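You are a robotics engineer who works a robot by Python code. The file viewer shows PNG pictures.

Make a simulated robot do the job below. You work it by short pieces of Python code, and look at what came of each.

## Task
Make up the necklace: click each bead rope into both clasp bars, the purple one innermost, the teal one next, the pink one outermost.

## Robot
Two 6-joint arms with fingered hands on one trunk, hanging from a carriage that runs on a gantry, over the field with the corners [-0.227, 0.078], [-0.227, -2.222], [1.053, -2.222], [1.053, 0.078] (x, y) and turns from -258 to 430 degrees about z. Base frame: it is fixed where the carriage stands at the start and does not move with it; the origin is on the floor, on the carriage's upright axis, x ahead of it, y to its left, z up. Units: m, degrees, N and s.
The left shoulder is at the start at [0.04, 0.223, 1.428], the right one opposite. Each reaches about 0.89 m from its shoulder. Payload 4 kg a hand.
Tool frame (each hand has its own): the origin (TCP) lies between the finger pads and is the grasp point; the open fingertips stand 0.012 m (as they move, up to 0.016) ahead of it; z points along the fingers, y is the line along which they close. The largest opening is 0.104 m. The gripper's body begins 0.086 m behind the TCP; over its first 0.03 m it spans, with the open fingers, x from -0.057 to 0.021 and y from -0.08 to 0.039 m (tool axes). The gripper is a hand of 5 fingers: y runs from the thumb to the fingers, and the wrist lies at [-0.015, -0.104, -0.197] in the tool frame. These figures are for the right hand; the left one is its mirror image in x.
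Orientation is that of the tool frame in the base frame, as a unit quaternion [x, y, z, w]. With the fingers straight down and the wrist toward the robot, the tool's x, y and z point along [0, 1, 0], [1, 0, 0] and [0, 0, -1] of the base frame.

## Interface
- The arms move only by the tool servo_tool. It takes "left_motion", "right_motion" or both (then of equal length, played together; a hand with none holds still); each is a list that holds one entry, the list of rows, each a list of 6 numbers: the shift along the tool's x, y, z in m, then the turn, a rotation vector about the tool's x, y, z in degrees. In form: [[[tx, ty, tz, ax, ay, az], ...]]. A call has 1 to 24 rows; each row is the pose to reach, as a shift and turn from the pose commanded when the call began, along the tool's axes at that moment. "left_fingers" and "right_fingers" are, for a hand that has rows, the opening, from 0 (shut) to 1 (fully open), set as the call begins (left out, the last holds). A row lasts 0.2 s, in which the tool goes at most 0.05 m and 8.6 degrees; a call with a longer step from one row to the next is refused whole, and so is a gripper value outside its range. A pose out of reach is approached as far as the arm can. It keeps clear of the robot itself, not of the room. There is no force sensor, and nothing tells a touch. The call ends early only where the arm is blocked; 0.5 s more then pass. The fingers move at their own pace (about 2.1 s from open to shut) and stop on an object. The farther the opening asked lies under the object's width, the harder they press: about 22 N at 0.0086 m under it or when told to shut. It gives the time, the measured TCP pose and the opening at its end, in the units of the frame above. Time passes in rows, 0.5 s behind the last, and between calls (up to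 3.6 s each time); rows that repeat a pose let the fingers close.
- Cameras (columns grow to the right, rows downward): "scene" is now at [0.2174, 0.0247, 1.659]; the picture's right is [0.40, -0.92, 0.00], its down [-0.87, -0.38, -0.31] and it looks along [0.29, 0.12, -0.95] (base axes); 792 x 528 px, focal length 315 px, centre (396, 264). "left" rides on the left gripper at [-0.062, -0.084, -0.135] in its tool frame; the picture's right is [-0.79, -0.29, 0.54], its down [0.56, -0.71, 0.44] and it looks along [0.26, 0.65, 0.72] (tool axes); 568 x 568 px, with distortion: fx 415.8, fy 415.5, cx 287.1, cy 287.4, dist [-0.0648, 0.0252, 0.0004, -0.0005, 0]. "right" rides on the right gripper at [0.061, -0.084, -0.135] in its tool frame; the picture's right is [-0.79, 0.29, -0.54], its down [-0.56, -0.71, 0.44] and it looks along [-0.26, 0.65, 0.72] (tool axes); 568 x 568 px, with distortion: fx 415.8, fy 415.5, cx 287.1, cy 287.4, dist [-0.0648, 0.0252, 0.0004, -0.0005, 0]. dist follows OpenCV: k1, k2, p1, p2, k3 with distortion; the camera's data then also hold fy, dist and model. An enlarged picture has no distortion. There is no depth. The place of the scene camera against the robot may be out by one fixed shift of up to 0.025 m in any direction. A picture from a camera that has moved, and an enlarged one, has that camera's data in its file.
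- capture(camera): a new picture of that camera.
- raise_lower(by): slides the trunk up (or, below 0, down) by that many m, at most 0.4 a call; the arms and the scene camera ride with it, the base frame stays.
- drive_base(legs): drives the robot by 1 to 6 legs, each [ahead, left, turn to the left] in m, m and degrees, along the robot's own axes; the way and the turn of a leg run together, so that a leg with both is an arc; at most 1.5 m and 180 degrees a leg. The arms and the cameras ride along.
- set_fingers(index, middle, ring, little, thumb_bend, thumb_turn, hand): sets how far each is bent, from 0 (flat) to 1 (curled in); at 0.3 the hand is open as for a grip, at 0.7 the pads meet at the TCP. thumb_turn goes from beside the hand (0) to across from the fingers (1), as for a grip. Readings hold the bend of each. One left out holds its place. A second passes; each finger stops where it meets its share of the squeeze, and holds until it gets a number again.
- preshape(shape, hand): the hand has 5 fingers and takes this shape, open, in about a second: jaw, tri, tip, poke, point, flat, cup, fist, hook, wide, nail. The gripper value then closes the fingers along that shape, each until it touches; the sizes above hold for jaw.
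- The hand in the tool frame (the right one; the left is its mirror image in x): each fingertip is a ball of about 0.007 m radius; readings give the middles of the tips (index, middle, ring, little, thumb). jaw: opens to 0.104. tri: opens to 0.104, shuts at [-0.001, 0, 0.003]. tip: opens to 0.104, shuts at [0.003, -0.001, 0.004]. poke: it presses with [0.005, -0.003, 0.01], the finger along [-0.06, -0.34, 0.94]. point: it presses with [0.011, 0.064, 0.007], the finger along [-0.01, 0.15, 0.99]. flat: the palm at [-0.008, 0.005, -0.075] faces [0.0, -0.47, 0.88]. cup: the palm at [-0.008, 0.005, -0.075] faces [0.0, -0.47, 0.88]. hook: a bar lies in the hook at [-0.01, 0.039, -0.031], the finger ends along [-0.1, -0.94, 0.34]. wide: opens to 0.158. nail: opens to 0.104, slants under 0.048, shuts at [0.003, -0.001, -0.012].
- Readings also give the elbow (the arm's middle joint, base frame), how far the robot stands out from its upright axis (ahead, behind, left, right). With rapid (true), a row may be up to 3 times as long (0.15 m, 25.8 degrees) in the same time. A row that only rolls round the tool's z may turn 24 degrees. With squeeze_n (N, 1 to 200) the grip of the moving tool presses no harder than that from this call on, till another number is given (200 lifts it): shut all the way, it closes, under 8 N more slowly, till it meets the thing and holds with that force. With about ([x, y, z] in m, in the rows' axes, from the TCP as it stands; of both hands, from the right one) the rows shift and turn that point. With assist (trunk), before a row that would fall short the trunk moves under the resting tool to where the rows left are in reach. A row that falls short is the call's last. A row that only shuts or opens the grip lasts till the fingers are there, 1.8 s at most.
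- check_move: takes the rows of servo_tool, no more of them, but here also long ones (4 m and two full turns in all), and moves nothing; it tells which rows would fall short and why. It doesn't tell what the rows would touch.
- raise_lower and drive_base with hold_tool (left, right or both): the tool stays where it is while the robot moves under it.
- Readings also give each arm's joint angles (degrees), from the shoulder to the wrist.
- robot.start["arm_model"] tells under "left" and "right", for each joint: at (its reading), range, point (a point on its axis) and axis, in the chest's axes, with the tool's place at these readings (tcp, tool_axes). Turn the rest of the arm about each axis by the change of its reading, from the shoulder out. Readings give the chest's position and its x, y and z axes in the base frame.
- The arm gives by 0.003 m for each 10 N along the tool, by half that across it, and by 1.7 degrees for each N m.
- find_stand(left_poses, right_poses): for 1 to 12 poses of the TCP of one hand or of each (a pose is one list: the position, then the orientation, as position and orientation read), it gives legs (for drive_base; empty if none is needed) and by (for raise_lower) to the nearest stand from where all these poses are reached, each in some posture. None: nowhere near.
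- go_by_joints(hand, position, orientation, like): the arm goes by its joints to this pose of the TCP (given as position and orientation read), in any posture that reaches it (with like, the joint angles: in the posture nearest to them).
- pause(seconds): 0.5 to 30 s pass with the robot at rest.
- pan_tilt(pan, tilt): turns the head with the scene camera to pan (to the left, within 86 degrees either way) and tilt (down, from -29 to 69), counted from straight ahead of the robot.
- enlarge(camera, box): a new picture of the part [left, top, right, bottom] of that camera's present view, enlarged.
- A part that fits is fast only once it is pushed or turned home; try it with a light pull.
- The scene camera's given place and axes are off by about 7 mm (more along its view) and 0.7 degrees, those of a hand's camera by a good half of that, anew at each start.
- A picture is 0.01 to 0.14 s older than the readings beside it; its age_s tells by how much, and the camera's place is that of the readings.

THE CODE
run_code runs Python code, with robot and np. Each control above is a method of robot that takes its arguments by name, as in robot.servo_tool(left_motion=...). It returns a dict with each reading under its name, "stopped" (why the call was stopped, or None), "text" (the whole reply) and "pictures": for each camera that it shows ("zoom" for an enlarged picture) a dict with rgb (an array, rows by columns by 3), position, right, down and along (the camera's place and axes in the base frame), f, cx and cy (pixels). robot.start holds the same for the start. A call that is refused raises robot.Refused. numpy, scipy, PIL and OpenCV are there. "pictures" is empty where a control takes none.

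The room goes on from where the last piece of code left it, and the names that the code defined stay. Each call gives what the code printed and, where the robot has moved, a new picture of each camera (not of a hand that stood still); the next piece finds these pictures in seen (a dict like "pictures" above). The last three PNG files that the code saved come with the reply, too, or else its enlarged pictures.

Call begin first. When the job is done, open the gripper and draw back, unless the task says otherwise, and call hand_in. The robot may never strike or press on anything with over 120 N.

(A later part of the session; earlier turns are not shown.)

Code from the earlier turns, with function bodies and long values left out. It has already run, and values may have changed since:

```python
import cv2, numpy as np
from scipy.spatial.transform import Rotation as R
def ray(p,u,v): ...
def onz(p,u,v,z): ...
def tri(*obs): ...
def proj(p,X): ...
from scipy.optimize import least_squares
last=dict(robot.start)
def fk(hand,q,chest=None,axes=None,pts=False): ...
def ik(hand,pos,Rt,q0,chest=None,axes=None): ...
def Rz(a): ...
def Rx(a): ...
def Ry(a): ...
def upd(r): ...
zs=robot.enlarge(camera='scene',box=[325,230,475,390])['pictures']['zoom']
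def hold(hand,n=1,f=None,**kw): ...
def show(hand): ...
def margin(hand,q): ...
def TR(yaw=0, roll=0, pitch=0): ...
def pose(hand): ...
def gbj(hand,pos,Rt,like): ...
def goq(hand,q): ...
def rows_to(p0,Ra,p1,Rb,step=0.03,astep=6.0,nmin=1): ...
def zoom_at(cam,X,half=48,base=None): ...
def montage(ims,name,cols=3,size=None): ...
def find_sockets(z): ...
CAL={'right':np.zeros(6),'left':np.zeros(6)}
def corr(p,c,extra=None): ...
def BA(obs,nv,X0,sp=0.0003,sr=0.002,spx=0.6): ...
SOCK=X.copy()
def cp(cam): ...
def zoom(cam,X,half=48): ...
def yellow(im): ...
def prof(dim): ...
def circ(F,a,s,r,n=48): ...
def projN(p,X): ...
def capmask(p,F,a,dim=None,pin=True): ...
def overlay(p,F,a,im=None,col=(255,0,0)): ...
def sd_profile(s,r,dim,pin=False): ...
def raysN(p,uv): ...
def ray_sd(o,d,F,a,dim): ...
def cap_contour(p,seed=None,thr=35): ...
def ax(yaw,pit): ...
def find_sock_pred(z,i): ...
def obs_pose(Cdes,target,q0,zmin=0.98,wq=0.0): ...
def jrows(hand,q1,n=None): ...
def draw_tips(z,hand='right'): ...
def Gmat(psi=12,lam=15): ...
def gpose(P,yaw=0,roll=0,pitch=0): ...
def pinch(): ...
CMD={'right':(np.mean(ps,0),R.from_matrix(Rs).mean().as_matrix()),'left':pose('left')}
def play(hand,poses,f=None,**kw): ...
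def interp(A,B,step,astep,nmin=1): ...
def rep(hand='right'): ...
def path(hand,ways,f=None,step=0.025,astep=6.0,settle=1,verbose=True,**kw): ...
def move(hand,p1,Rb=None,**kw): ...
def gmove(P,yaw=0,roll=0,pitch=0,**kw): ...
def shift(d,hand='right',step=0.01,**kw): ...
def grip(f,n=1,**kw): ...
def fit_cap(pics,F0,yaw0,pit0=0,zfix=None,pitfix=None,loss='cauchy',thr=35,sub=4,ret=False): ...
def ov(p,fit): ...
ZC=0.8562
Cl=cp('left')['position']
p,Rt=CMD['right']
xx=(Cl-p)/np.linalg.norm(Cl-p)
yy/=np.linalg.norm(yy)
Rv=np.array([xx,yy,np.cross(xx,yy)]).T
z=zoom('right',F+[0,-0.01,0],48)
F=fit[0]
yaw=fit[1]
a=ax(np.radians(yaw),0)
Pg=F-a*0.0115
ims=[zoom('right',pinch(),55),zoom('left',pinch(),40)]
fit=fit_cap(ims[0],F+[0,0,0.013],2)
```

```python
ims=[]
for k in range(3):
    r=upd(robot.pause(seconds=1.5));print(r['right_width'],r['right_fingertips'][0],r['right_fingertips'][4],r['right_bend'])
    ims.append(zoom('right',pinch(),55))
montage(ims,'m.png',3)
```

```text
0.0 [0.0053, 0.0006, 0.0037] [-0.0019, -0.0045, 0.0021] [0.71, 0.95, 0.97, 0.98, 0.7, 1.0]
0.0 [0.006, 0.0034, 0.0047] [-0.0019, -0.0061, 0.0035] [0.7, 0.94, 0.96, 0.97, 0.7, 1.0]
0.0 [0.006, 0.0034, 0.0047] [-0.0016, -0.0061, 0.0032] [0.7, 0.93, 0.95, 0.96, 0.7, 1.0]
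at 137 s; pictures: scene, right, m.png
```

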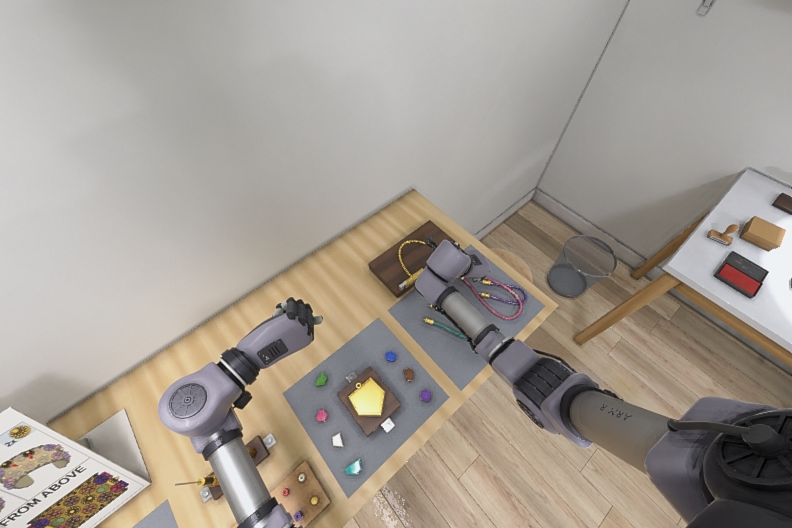

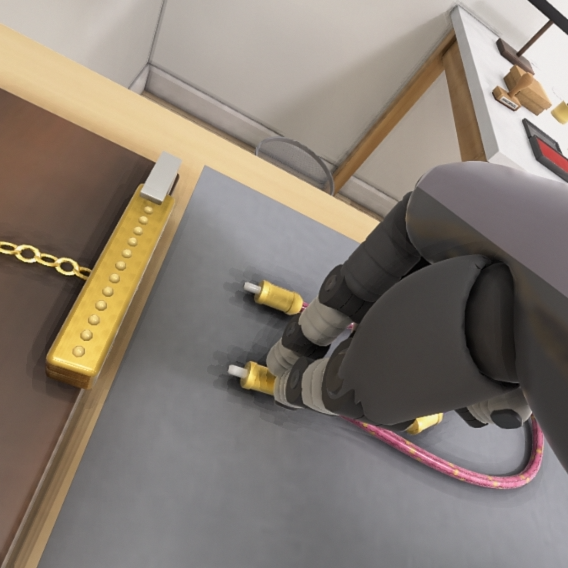

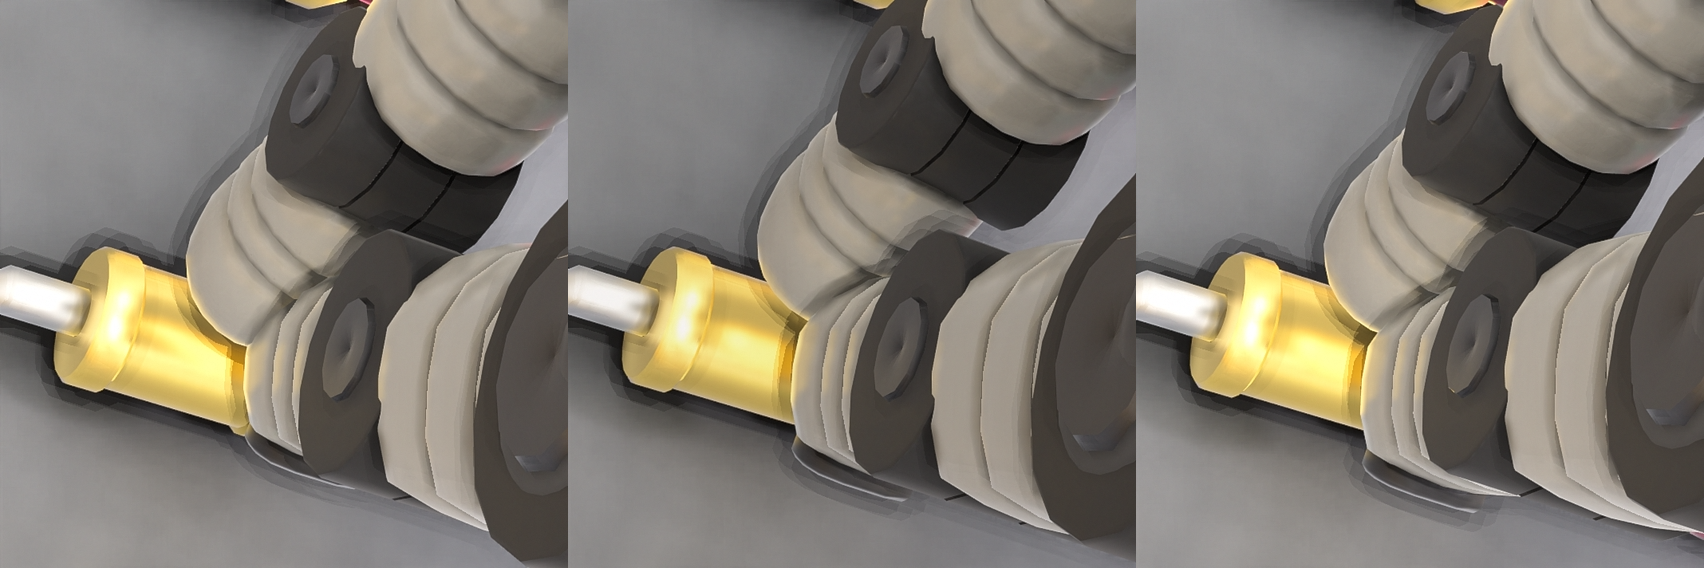

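```python
shift((0,-0.015,0.035),f=0.25,step=0.02)
upd(robot.preshape(shape='nail',hand='right'))
G=Gmat(15,0);CT=np.array([0.0035,-0.0005,-0.0124])
F=np.array([0.5107,0.0792,ZC])
gmove(F+[0,-0.02,0.045],0,f=0.21)
grip(None,6)
z=zoom('right',F+[0,-0.01,0],48);fit=fit_cap(z,F,0,zfix=ZC);print(fit)
montage([ov(z,fit)],'m.png',1)
```

```text
right pinch [0.5108 0.0532 0.9067] err [ 0.9 -0.4 -1. ] [-0.   0.1 -0.4] w 0.0236 q [8.8, 14.1, 0.0, 80.4, -22.2, -90.1, 99.3]
right pinch [0.5113 0.0587 0.9016] err [ 0.5 -0.5  0.4] [-0.2  0.  -0.4] w 0.0386 q [15.4, 12.2, 0.0, 68.0, -24.4, -91.6, 102.0]
right pinch [0.5114 0.0586 0.9016] err [ 0.6 -0.6  0.4] [-0.2  0.  -0.4] w 0.0219 q [15.4, 12.2, 0.0, 68.0, -24.4, -91.6, 102.0]
  tips [[6.6, 16.7, -12.0], [1.3, -19.0, -12.6]]
(array([0.5098, 0.0795, 0.8563]), np.float64(1.9430860002181234), np.float64(-0.5837865678464912), 0.49)
at 143 s; pictures: scene, right, m.png
```

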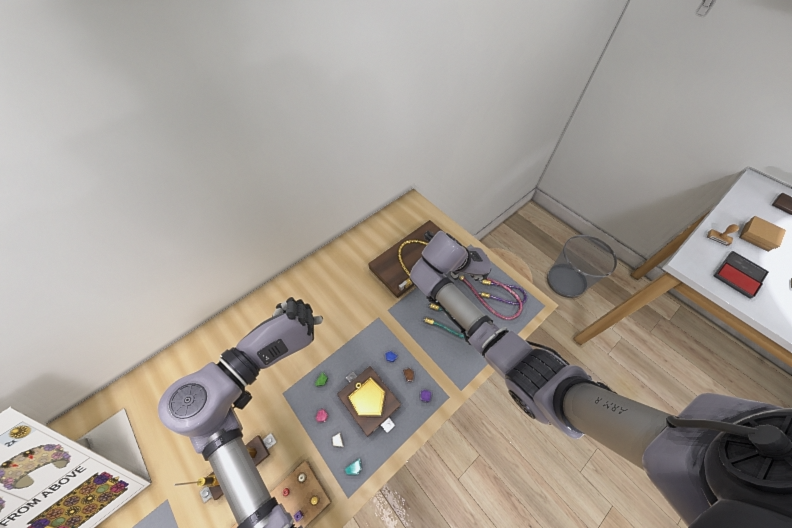

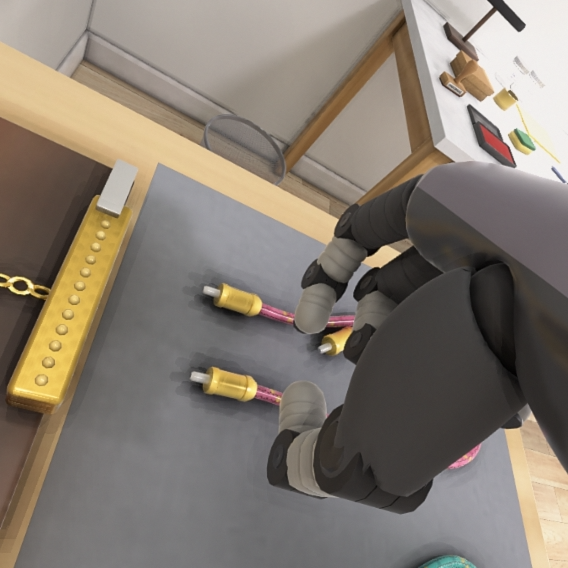

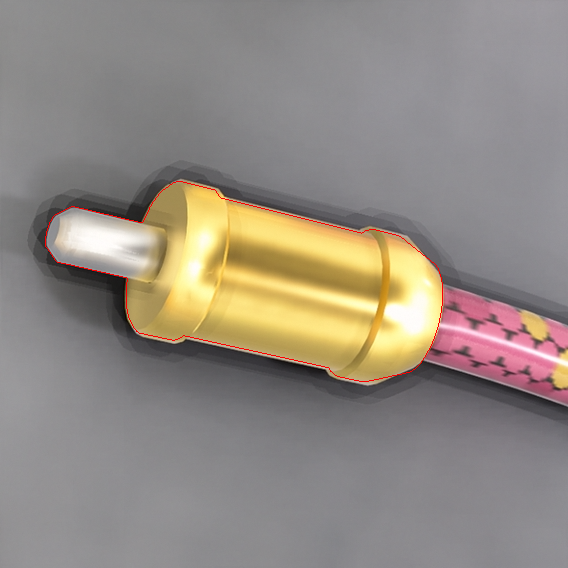

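```python
F=fit[0];yaw=fit[1];a=ax(np.radians(yaw),0)
Pg=F-a*0.0115;Pg[2]=0.8567
path('right',[gpose(Pg+[0,0,0.02],yaw,0),gpose(Pg,yaw,0)],step=0.005,settle=2)
show('right')
ims=[zoom('right',Pg,65),zoom('left',Pg,40)]
grip(0.0,1,squeeze_n=5)
grip(None,5)
ims+=[zoom('right',Pg,65),zoom('left',Pg,40)]
montage(ims,'m.png',2)
```

```text
right pinch [0.5101 0.0679 0.8562] err [-0.2 -0.2 -0.5] [-0.3  0.2 -0.3] w 0.0221 q [18.3, 10.8, 0.0, 55.7, -26.4, -82.0, 104.5]
right nail w 0.0221 bend [0.72, 0.93, 0.95, 0.96, 0.5, 1.0] tips [[0.0066, 0.0167, -0.012], [-0.0094, -0.0039, -0.0469], [-0.0255, -0.0066, -0.0552], [-0.0419, -0.009, -0.0623], [0.0013, -0.019, -0.0126]]
right pinch [0.5105 0.0677 0.856 ] err [ 0.3 -0.4 -0.7] [-0.4 -0.  -0.2] w 0.0116 q [18.3, 10.8, 0.0, 55.6, -26.5, -82.0, 104.5]
  tips [[6.5, 10.5, -12.1], [0.3, -13.9, -12.9]]
right pinch [0.5105 0.0676 0.8559] err [ 0.3 -0.5 -0.8] [-0.4  0.1 -0.2] w 0.0072 q [18.3, 10.8, 0.0, 55.6, -26.4, -82.0, 104.5]
  tips [[7.2, 8.2, -11.9], [1.2, -12.5, -13.6]]
at 148 s; pictures: scene, right, m.png
```

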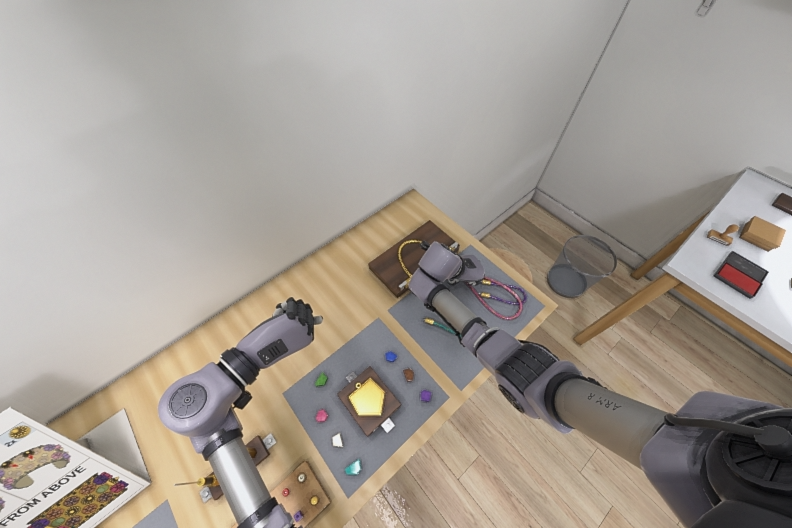

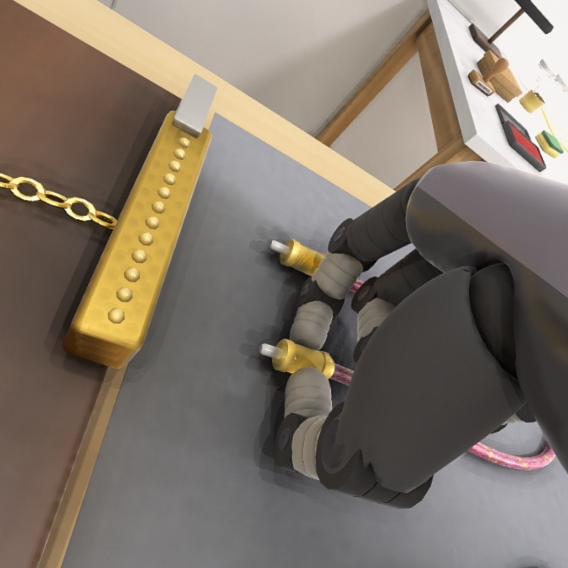

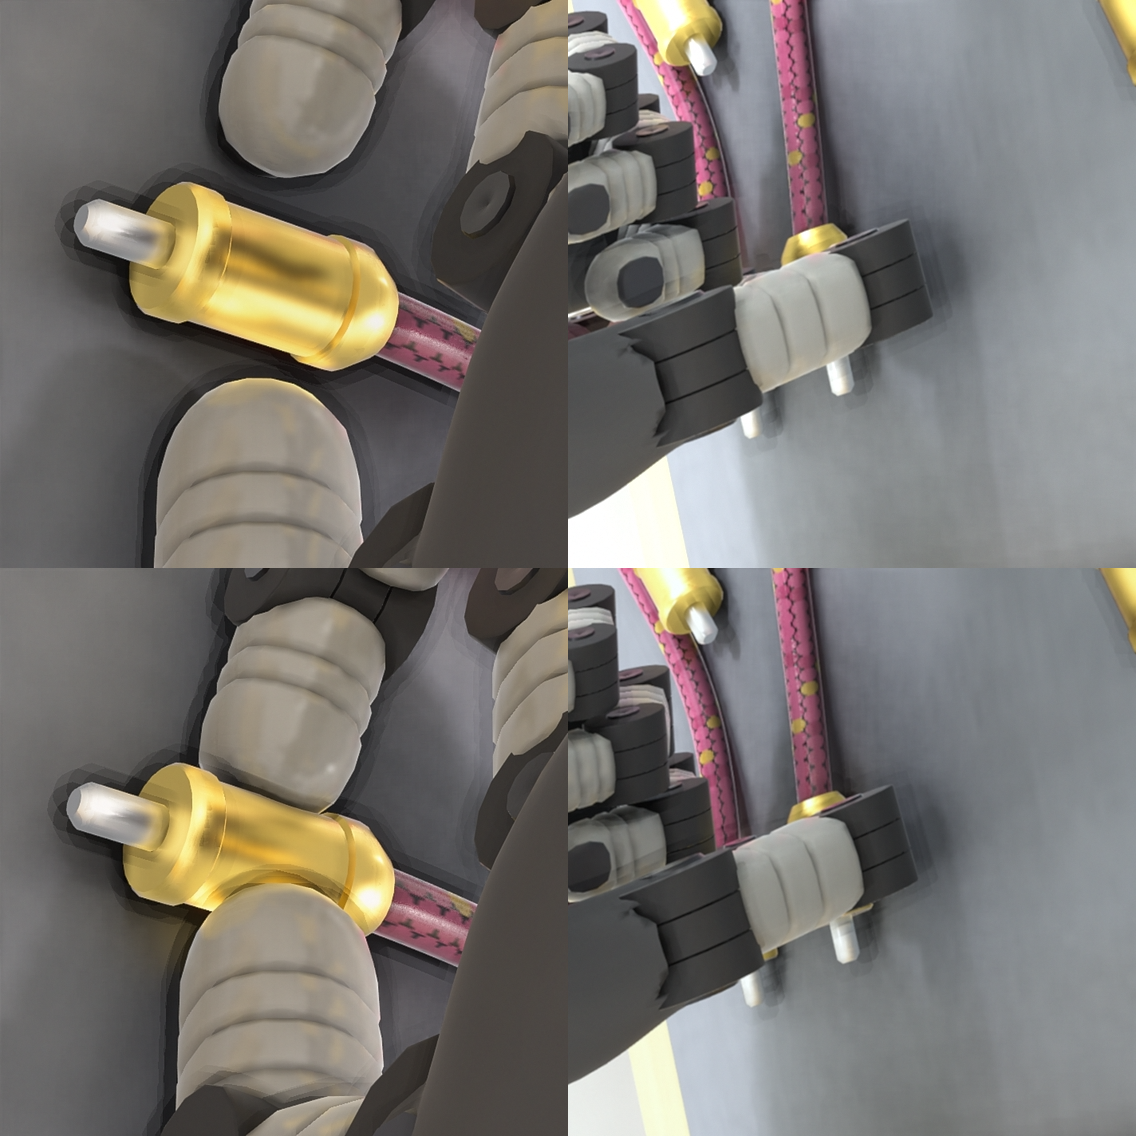

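```python
grip(0.18,4)
Pg[2]=0.8532
gmove(Pg,yaw,0,step=0.002,settle=2)
grip(0.0,1,squeeze_n=5)
grip(None,7)
ims=[zoom('right',Pg,65),zoom('left',Pg,40)]
shift((0,0,0.011),step=0.004)
ims+=[zoom('right',pinch(),65),zoom('left',pinch(),40)]
for k in range(3):
    r=upd(robot.pause(seconds=1.5));print(r['right_width'],r['right_fingertips'][0],r['right_fingertips'][4],r['right_bend'])
ims+=[zoom('right',pinch(),65),zoom('left',pinch(),40)]
montage([ims[i] for i in (0,2,4,1,3,5)],'m.png',3)
```

```text
right pinch [0.5112 0.0676 0.8573] err [ 1.  -0.5  0.6] [-0.4  0.1 -0.2] w 0.0174 q [18.4, 10.8, 0.0, 55.5, -26.4, -81.9, 104.6]
  tips [[7.6, 15.2, -12.2], [-0.5, -16.8, -14.4]]
right pinch [0.5114 0.0686 0.8574] err [1.2 0.5 4.2] [-0.2 -0.1 -0.4] w 0.0189 q [18.3, 10.8, 0.0, 55.6, -26.6, -81.8, 104.8]
right pinch [0.5127 0.0686 0.8569] err [2.5 0.5 3.7] [-0.2 -0.3 -0.4] w 0.0101 q [18.4, 10.8, 0.0, 55.3, -26.7, -81.6, 104.8]
  tips [[6.8, 9.4, -11.5], [0.0, -13.2, -12.6]]
right pinch [0.511  0.0688 0.8554] err [0.8 0.8 2.2] [ 0.3 -0.  -0.4] w 0.0091 q [18.1, 10.9, 0.0, 55.7, -26.3, -81.4, 105.0]
  tips [[7.0, 7.9, -13.6], [0.0, -12.9, -13.5]]
right pinch [0.5096 0.0675 0.8642] err [-0.7 -0.5  0. ] [ 0.   0.3 -0.4] w 0.0059 q [17.6, 11.0, 0.0, 58.0, -25.9, -83.2, 104.0]
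0.0059 [0.0076, 0.008, -0.0122] [0.0006, -0.0133, -0.0128] [0.75, 1.0, 1.0, 1.0, 0.5, 1.0]
0.0059 [0.0076, 0.008, -0.0122] [0.0006, -0.0133, -0.0128] [0.75, 1.0, 1.0, 1.0, 0.5, 1.0]
0.0059 [0.0076, 0.008, -0.0122] [0.0006, -0.0133, -0.0128] [0.75, 1.0, 1.0, 1.0, 0.5, 1.0]
at 159 s; pictures: scene, right, m.png
```

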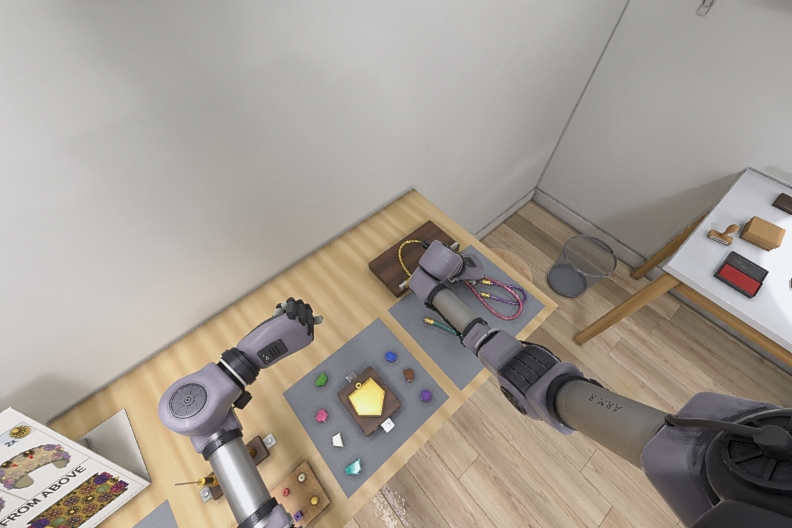

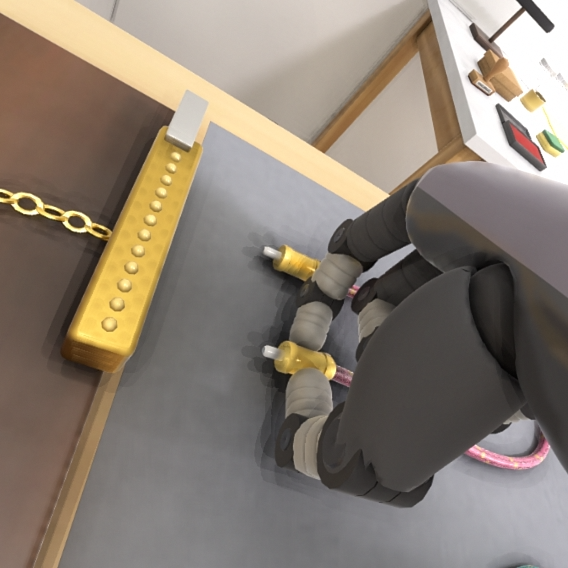

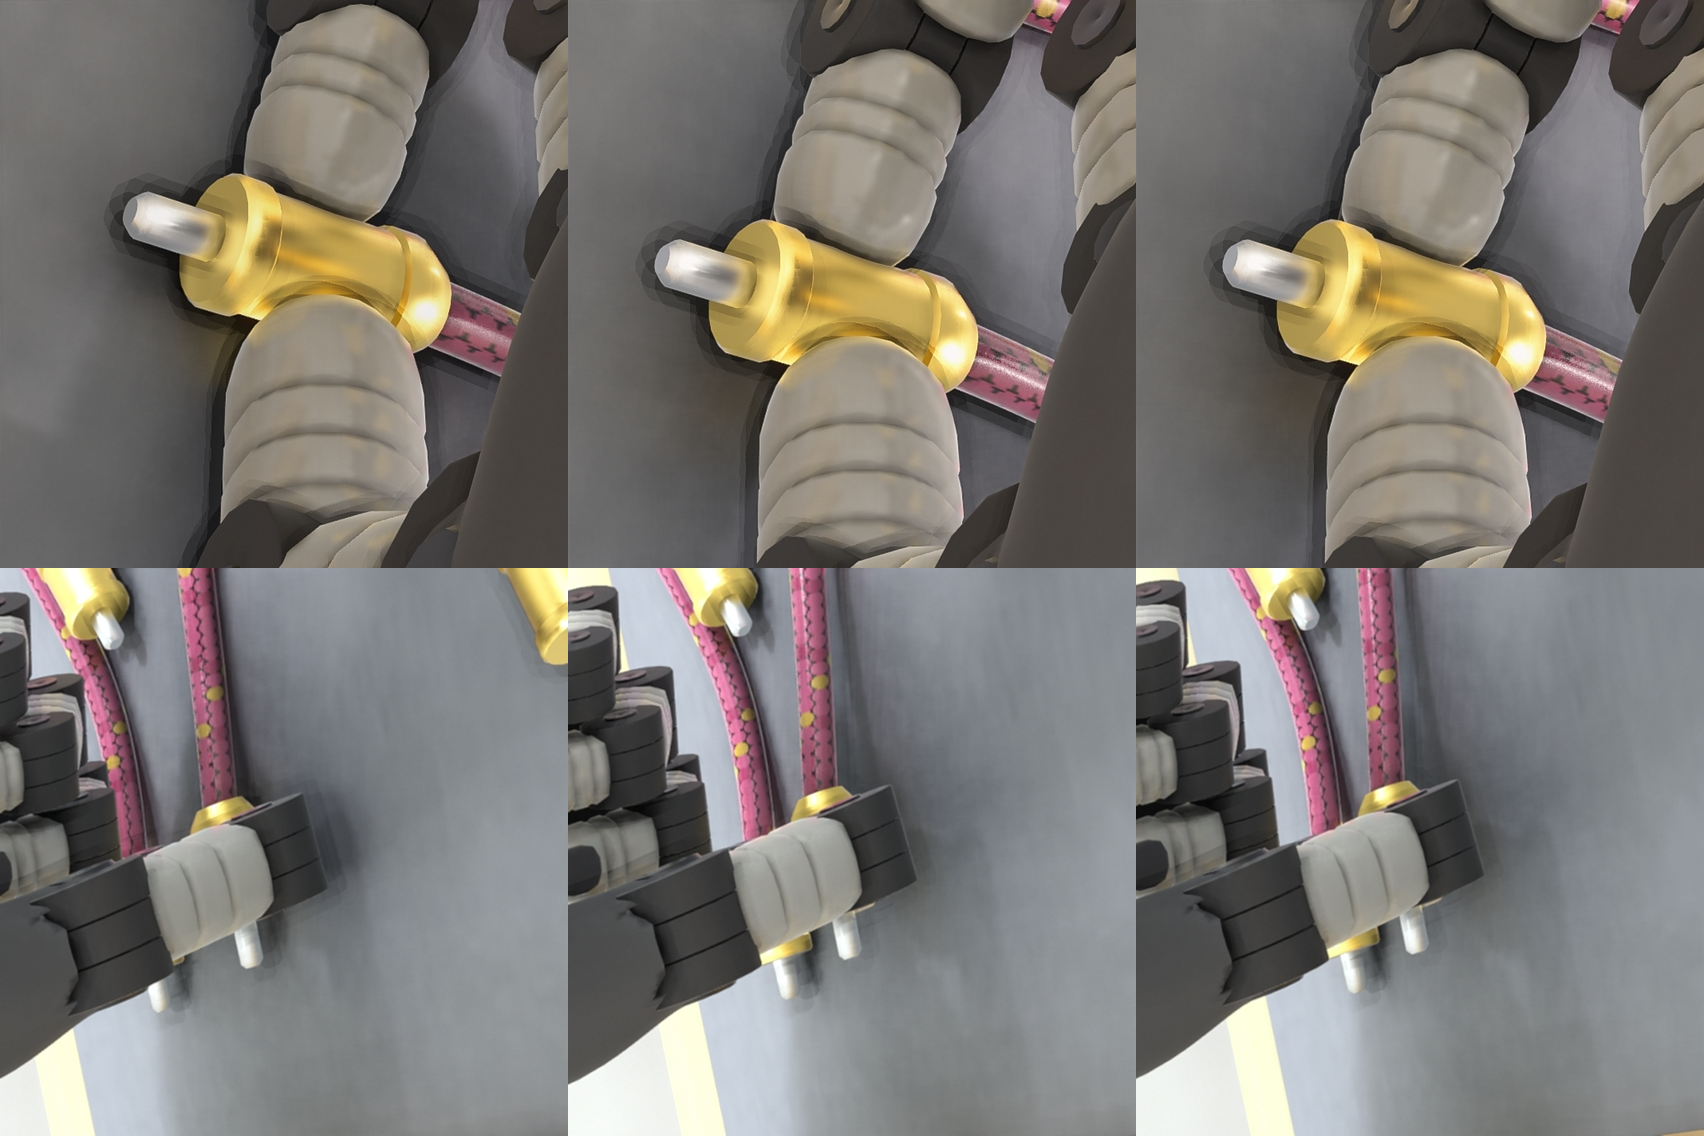

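```python
def cap_in_tool(F0=None,yaw0=None,pit0=0,half=55):
    p,Rt=pose('right');Gw=Rt@G;a0=Gw[:,0]
    z=zoom('right',pinch()+a0*0.003,half)
    fit=fit_cap(z,pinch()+a0*0.0115,np.degrees(np.arctan2(-a0[0],a0[1])),np.degrees(np.arcsin(a0[2])),sub=3)
    a=ax(*np.radians(fit[1:3]));Fg=Gw.T@(fit[0]-pinch());ag=Gw.T@a
    print('cap front in grasp frame (a,u,down) mm',(Fg*1000).round(2),'yaw',round(-np.degrees(np.arctan2(ag[1],ag[0])),1),'pitch up',round(-np.degrees(np.arcsin(ag[2])),1),'res',fit[3],'world',fit[0],np.round(fit[1:3],1))
    return z,fit,Rt.T@(fit[0]-p),Rt.T@a
shift((0,0,-0.003),step=0.003)
z,fit,_,_=cap_in_tool();ims=[ov(z,fit)]
for sq in (10,16):
    grip(0.0,8,squeeze_n=sq)
    z,fit,_,_=cap_in_tool();ims.append(ov(z,fit))
    for k in range(2):
        r=upd(robot.pause(seconds=2));print(r['right_width'],r['right_fingertips'][0],r['right_fingertips'][4],r['right_bend'])
    z,fit,_,_=cap_in_tool();ims.append(ov(z,fit))
montage(ims,'m.png',3)
```

```text
right pinch [0.5093 0.0697 0.8616] err [-1.   1.7  0.4] [ 0.2  0.3 -0.5] w 0.0059 q [17.8, 10.9, 0.0, 57.2, -26.0, -82.5, 104.3]
cap front in grasp frame (a,u,down) mm [10.64 -1.75  1.1 ] yaw 2.8 pitch up 1.5 res 1.72 world [0.5073 0.0803 0.8606] [4.2 1.7]
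right pinch [0.5093 0.0694 0.8616] err [-1.   1.4  0.4] [ 0.   0.3 -0.5] w 0.0048 q [17.8, 10.9, 0.0, 57.2, -26.0, -82.6, 104.3]
  tips [[6.8, 7.2, -12.8], [-1.0, -12.1, -14.1]]
cap front in grasp frame (a,u,down) mm [10.26 -2.55  1.58] yaw 7.1 pitch up 1.1 res 2.28 world [0.5065 0.0796 0.86  ] [8.5 1.2]
0.0048 [0.0068, 0.0072, -0.0128] [-0.001, -0.0121, -0.0141] [0.75, 1.0, 1.0, 1.0, 0.5, 1.0]
0.0037 [0.0057, 0.0069, -0.0116] [-0.0019, -0.0123, -0.0139] [0.75, 1.0, 1.0, 1.0, 0.5, 1.0]
cap front in grasp frame (a,u,down) mm [ 9.56 -1.53  4.07] yaw 4.5 pitch up -2.8 res 3.08 world [0.5075 0.0789 0.8575] [ 6.  -2.8]
right pinch [0.5093 0.0694 0.8616] err [-1.   1.4  0.4] [ 0.   0.3 -0.5] w 0.0029 q [17.8, 10.9, 0.0, 57.2, -26.0, -82.6, 104.3]
  tips [[6.0, 6.9, -10.7], [0.3, -11.7, -13.1]]
cap front in grasp frame (a,u,down) mm [10.8  -2.61  1.63] yaw 5.8 pitch up 1.0 res 2.58 world [0.5064 0.0801 0.86  ] [7.3 1.1]
0.0029 [0.006, 0.0069, -0.0107] [0.0003, -0.0117, -0.0131] [0.75, 1.0, 1.0, 1.0, 0.51, 1.0]
0.0029 [0.006, 0.0069, -0.0107] [0.0003, -0.0117, -0.0131] [0.75, 1.0, 1.0, 1.0, 0.51, 1.0]
cap front in grasp frame (a,u,down) mm [10.71 -2.49  1.82] yaw 5.4 pitch up 0.7 res 2.74 world [0.5065 0.0801 0.8598] [6.9 0.8]
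at 171 s; pictures: scene, right, m.png
```

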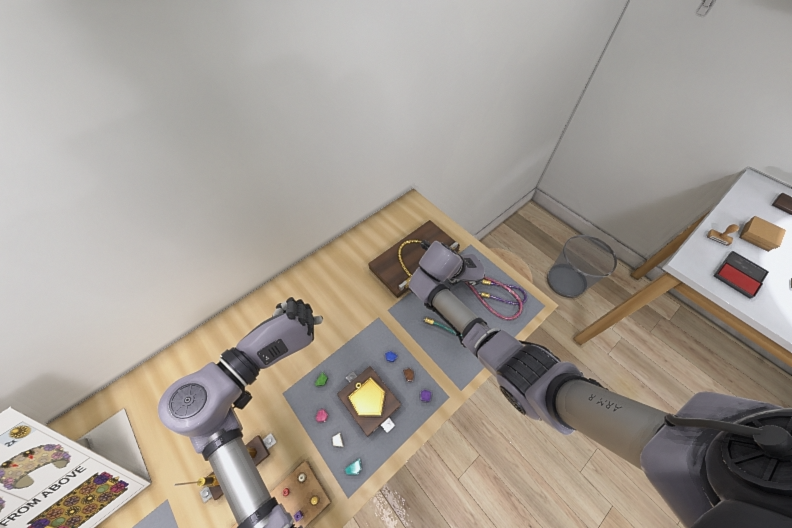

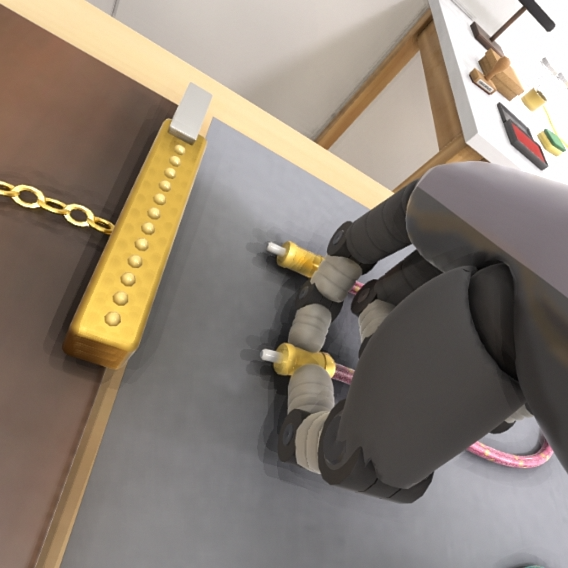

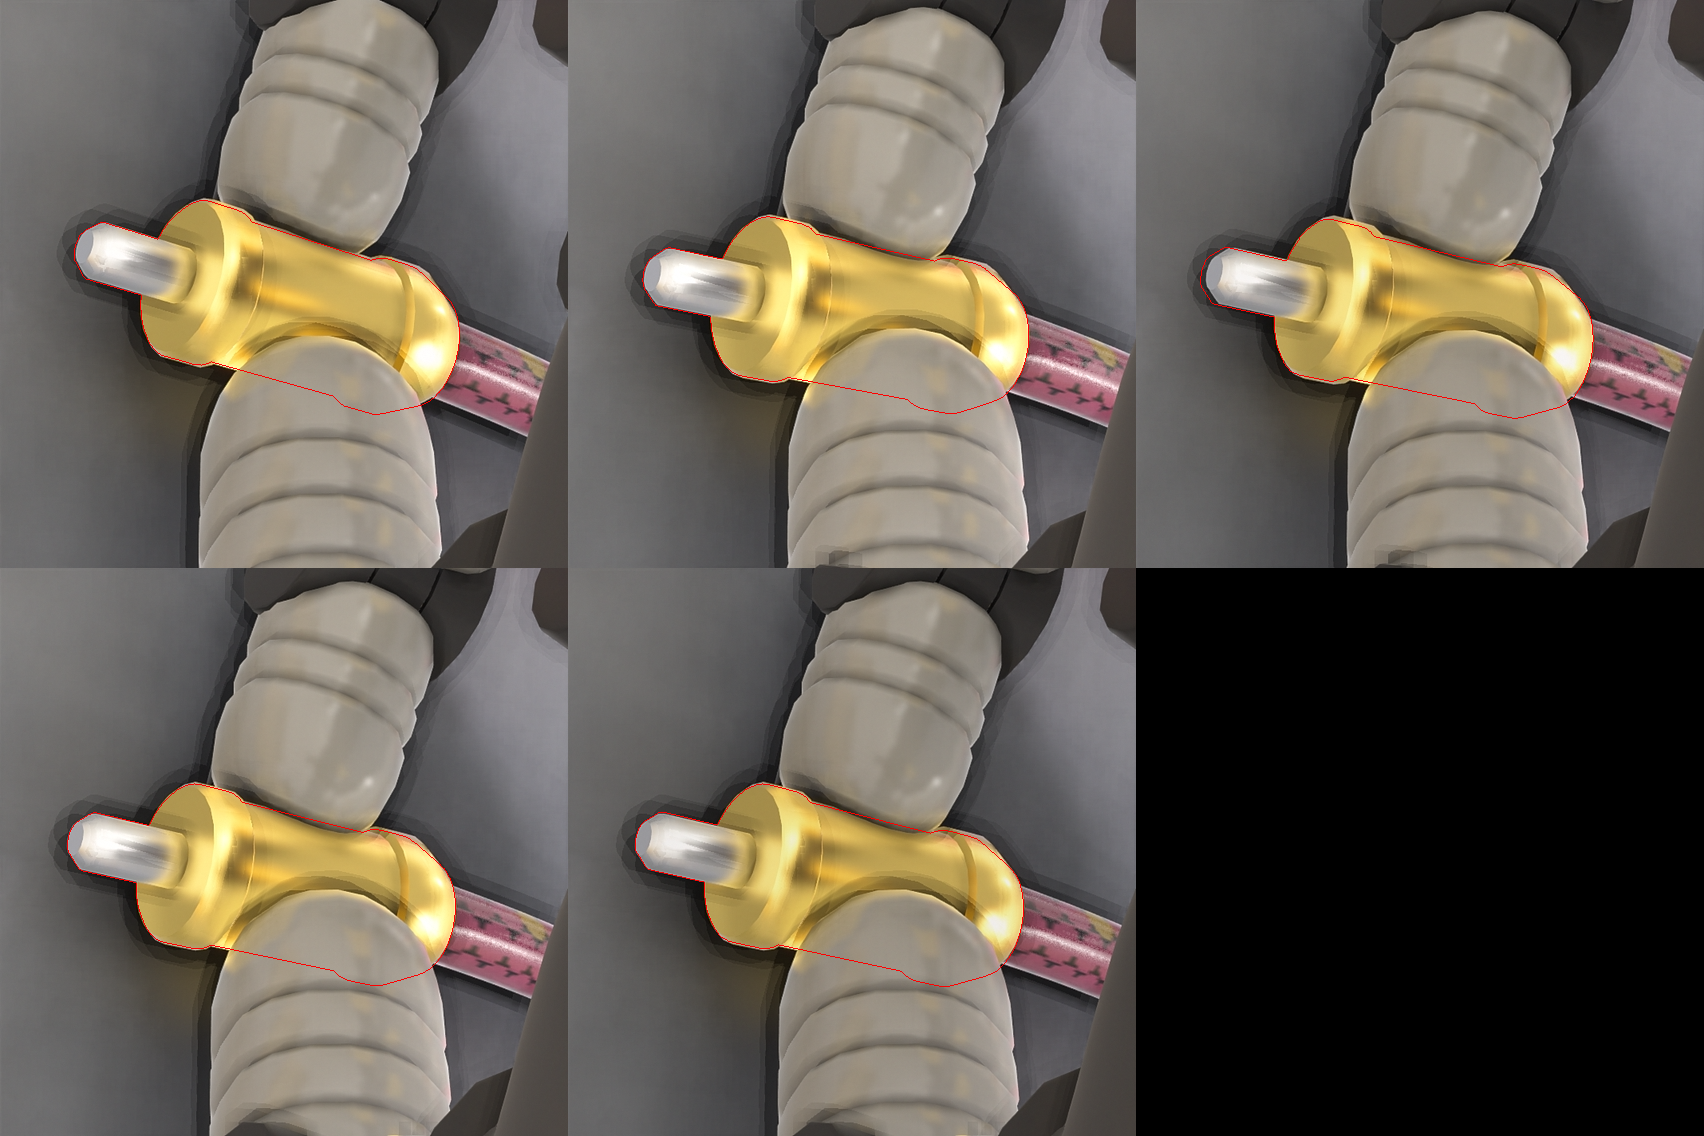

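```python
grip(0.0,3,squeeze_n=8)
def ortho(p,z=0.854,x0=0.26,x1=0.66,y0=-0.18,y1=0.17,res=0.0005,grid=True):
    xs=np.arange(x0,x1,res);ys=np.arange(y1,y0,-res);Xg,Yg=np.meshgrid(xs,ys)
    uv=projN(p,np.c_[Xg.ravel(),Yg.ravel(),np.full(Xg.size,z)]).reshape(*Xg.shape,2).astype(np.float32)-0.5
    im=cv2.remap(p['rgb'],uv[...,0],uv[...,1],cv2.INTER_LINEAR)
    if grid:
        for x in np.arange(np.ceil(x0/0.05)*0.05,x1,0.05):
            u=int((x-x0)/res);im[:,u]=im[:,u]*0.6+np.array([0,0,100]);cv2.putText(im,'%.2f'%x,(u+2,12),0,0.4,(0,0,255),1)
        for y in np.arange(np.ceil(y0/0.05)*0.05,y1,0.05):
            v=int((y1-y)/res);im[v]=im[v]*0.6+np.array([0,0,100]);cv2.putText(im,'%.2f'%y,(2,v-2),0,0.4,(0,0,255),1)
    return im
# scene camera correction from the first zoom at heading 90
pts=[(SOCK[0],270,168),(SOCK[2],328,167),(SOCK[3],415,165),(SOCK[5],474,163),(np.array([0.5098,0.0795,ZC]),443,238),(np.array([0.5528,0.0815,ZC]),495,234),(np.array([0.5107,-0.0114,ZC]),451,347),(np.array([0.622,0.128,0.851]),572,187)]
s=least_squares(lambda c:np.r_[np.concatenate([proj(corr(zs,c),X)-[u,v] for X,u,v in pts]),c[:3]/0.015,c[3:]/0.01],np.zeros(6),x_scale=0.01)
print(s.x,s.fun.round(1));CAL['scene']=s.x
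montage([ortho(corr(zs,s.x))],'m.png',1)
```

```text
right pinch [0.5093 0.0694 0.8616] err [-1.   1.4  0.4] [ 0.   0.3 -0.5] w 0.0033 q [17.8, 10.9, 0.0, 57.2, -26.0, -82.6, 104.3]
  tips [[5.7, 7.5, -11.7], [1.5, -12.6, -11.9]]
[-0.0039  0.008   0.0183  0.0001 -0.005   0.0164] [ 0.5 -0.2  0.6 -0.7  0.8 -1.  -0.  -0.4 -0.   1.7 -0.2  1.9 -0.4  0.2 -1.2 -1.4 -0.3  0.5  1.2  0.  -0.5  1.6]
at 172 s; pictures: scene, m.png
```

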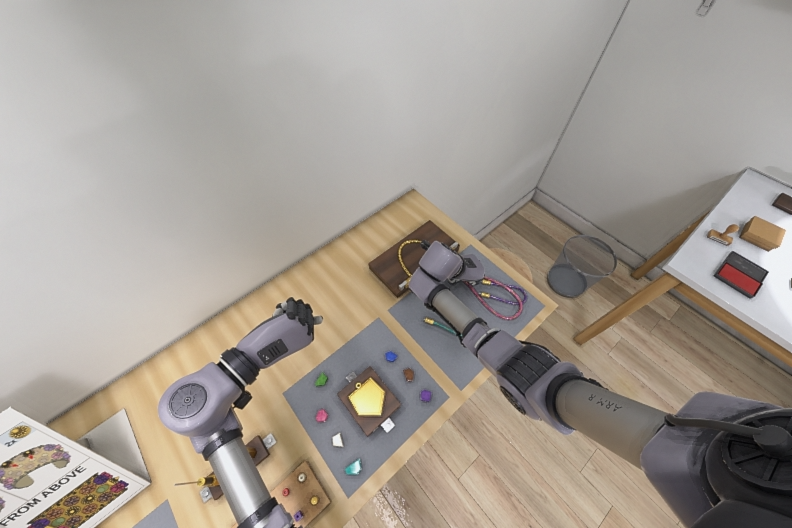

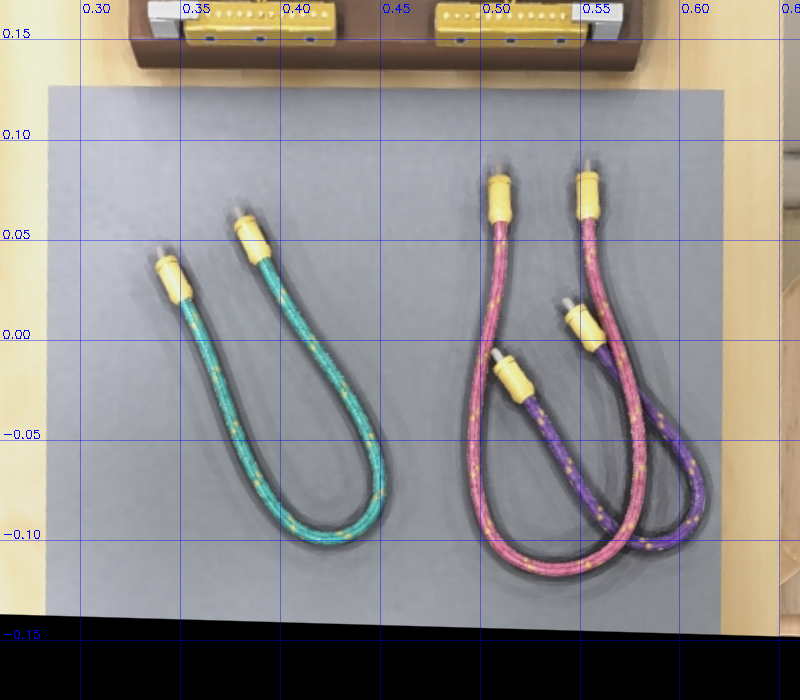

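```python
def look(name='m.png',extra=[]):
    b=cp('scene');zsn=zoom('scene',np.array([0.47,0.0,0.86]),88)
    montage([ortho(zsn)]+[ortho(e) for e in extra],name,2)
path('right',[gpose((0.508,0.066,0.885),2),gpose((0.47,0.058,0.89),14),gpose((0.435,0.035,0.89),30)],step=0.01,astep=3)
z,fit,_,_=cap_in_tool()
look()
```

```text
right pinch [0.435  0.0345 0.8891] err [-0.1 -0.5 -0.9] [-0.   0.2 -0.5] w 0.003 q [0.5, 5.3, 0.0, 86.2, -31.0, -78.2, 79.8]
cap front in grasp frame (a,u,down) mm [ 9.14 -2.04  5.51] yaw 0.7 pitch up -6.5 res 4.16 world [0.4287 0.0414 0.8836] [30.3 -6.5]
at 175 s; pictures: scene, right, m.png
```

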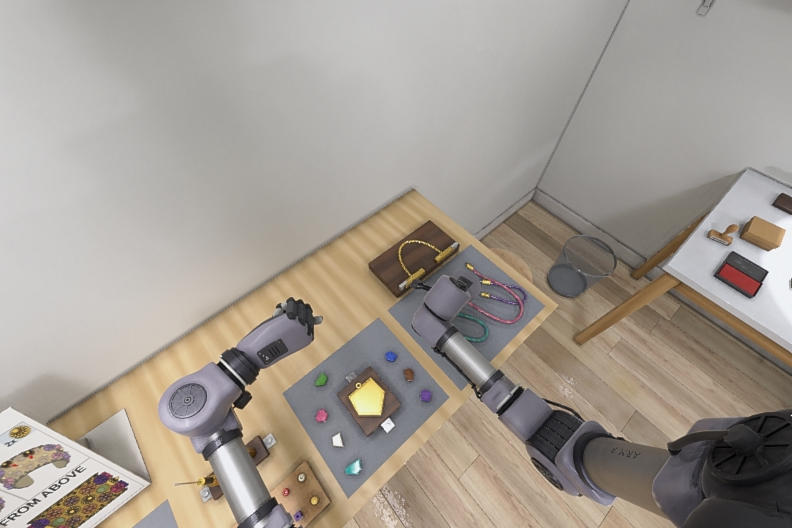

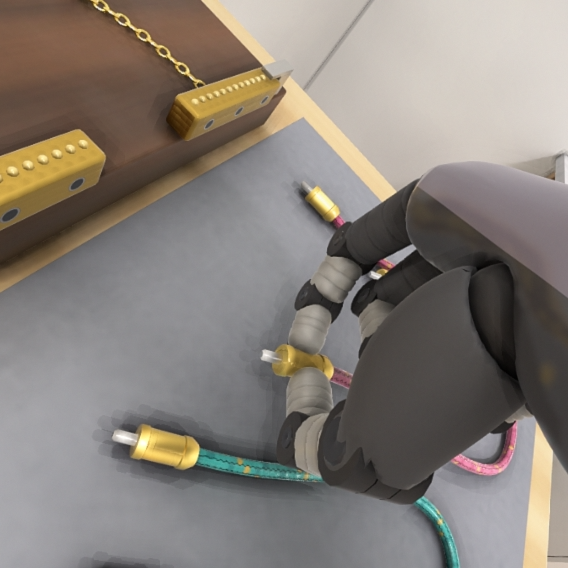

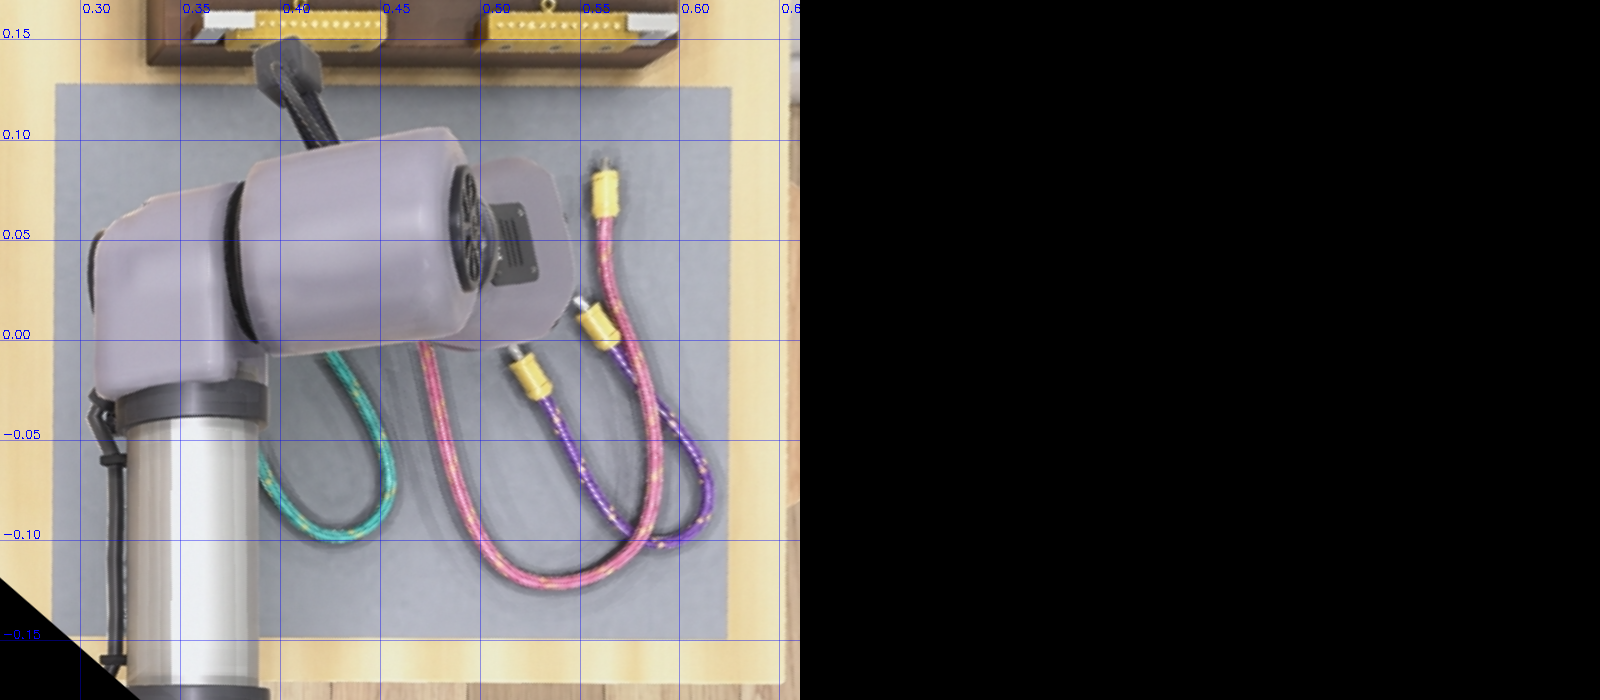

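```python
ims=[ov(z,fit)]
path('right',[gpose((0.39,-0.005,0.882),48),gpose((0.355,-0.05,0.88),65),gpose((0.335,-0.09,0.872),78)],step=0.012,astep=3)
z,fit,_,_=cap_in_tool();ims.append(ov(z,fit))
montage(ims,'c.png',2)
look(extra=[cp('right')])
```

```text
right pinch [ 0.333  -0.0904  0.8704] err [-2.  -0.4 -1.6] [ 0.3  0.3 -0.7] w 0.003 q [-29.5, -1.6, 0.0, 110.1, -22.4, -48.4, 36.4]
cap front in grasp frame (a,u,down) mm [11.11 -2.92  0.41] yaw 5.4 pitch up 1.4 res 2.14 world [ 0.3215 -0.0908  0.8701] [82.7  1.7]
at 179 s; pictures: scene, right, c.png, m.png
```

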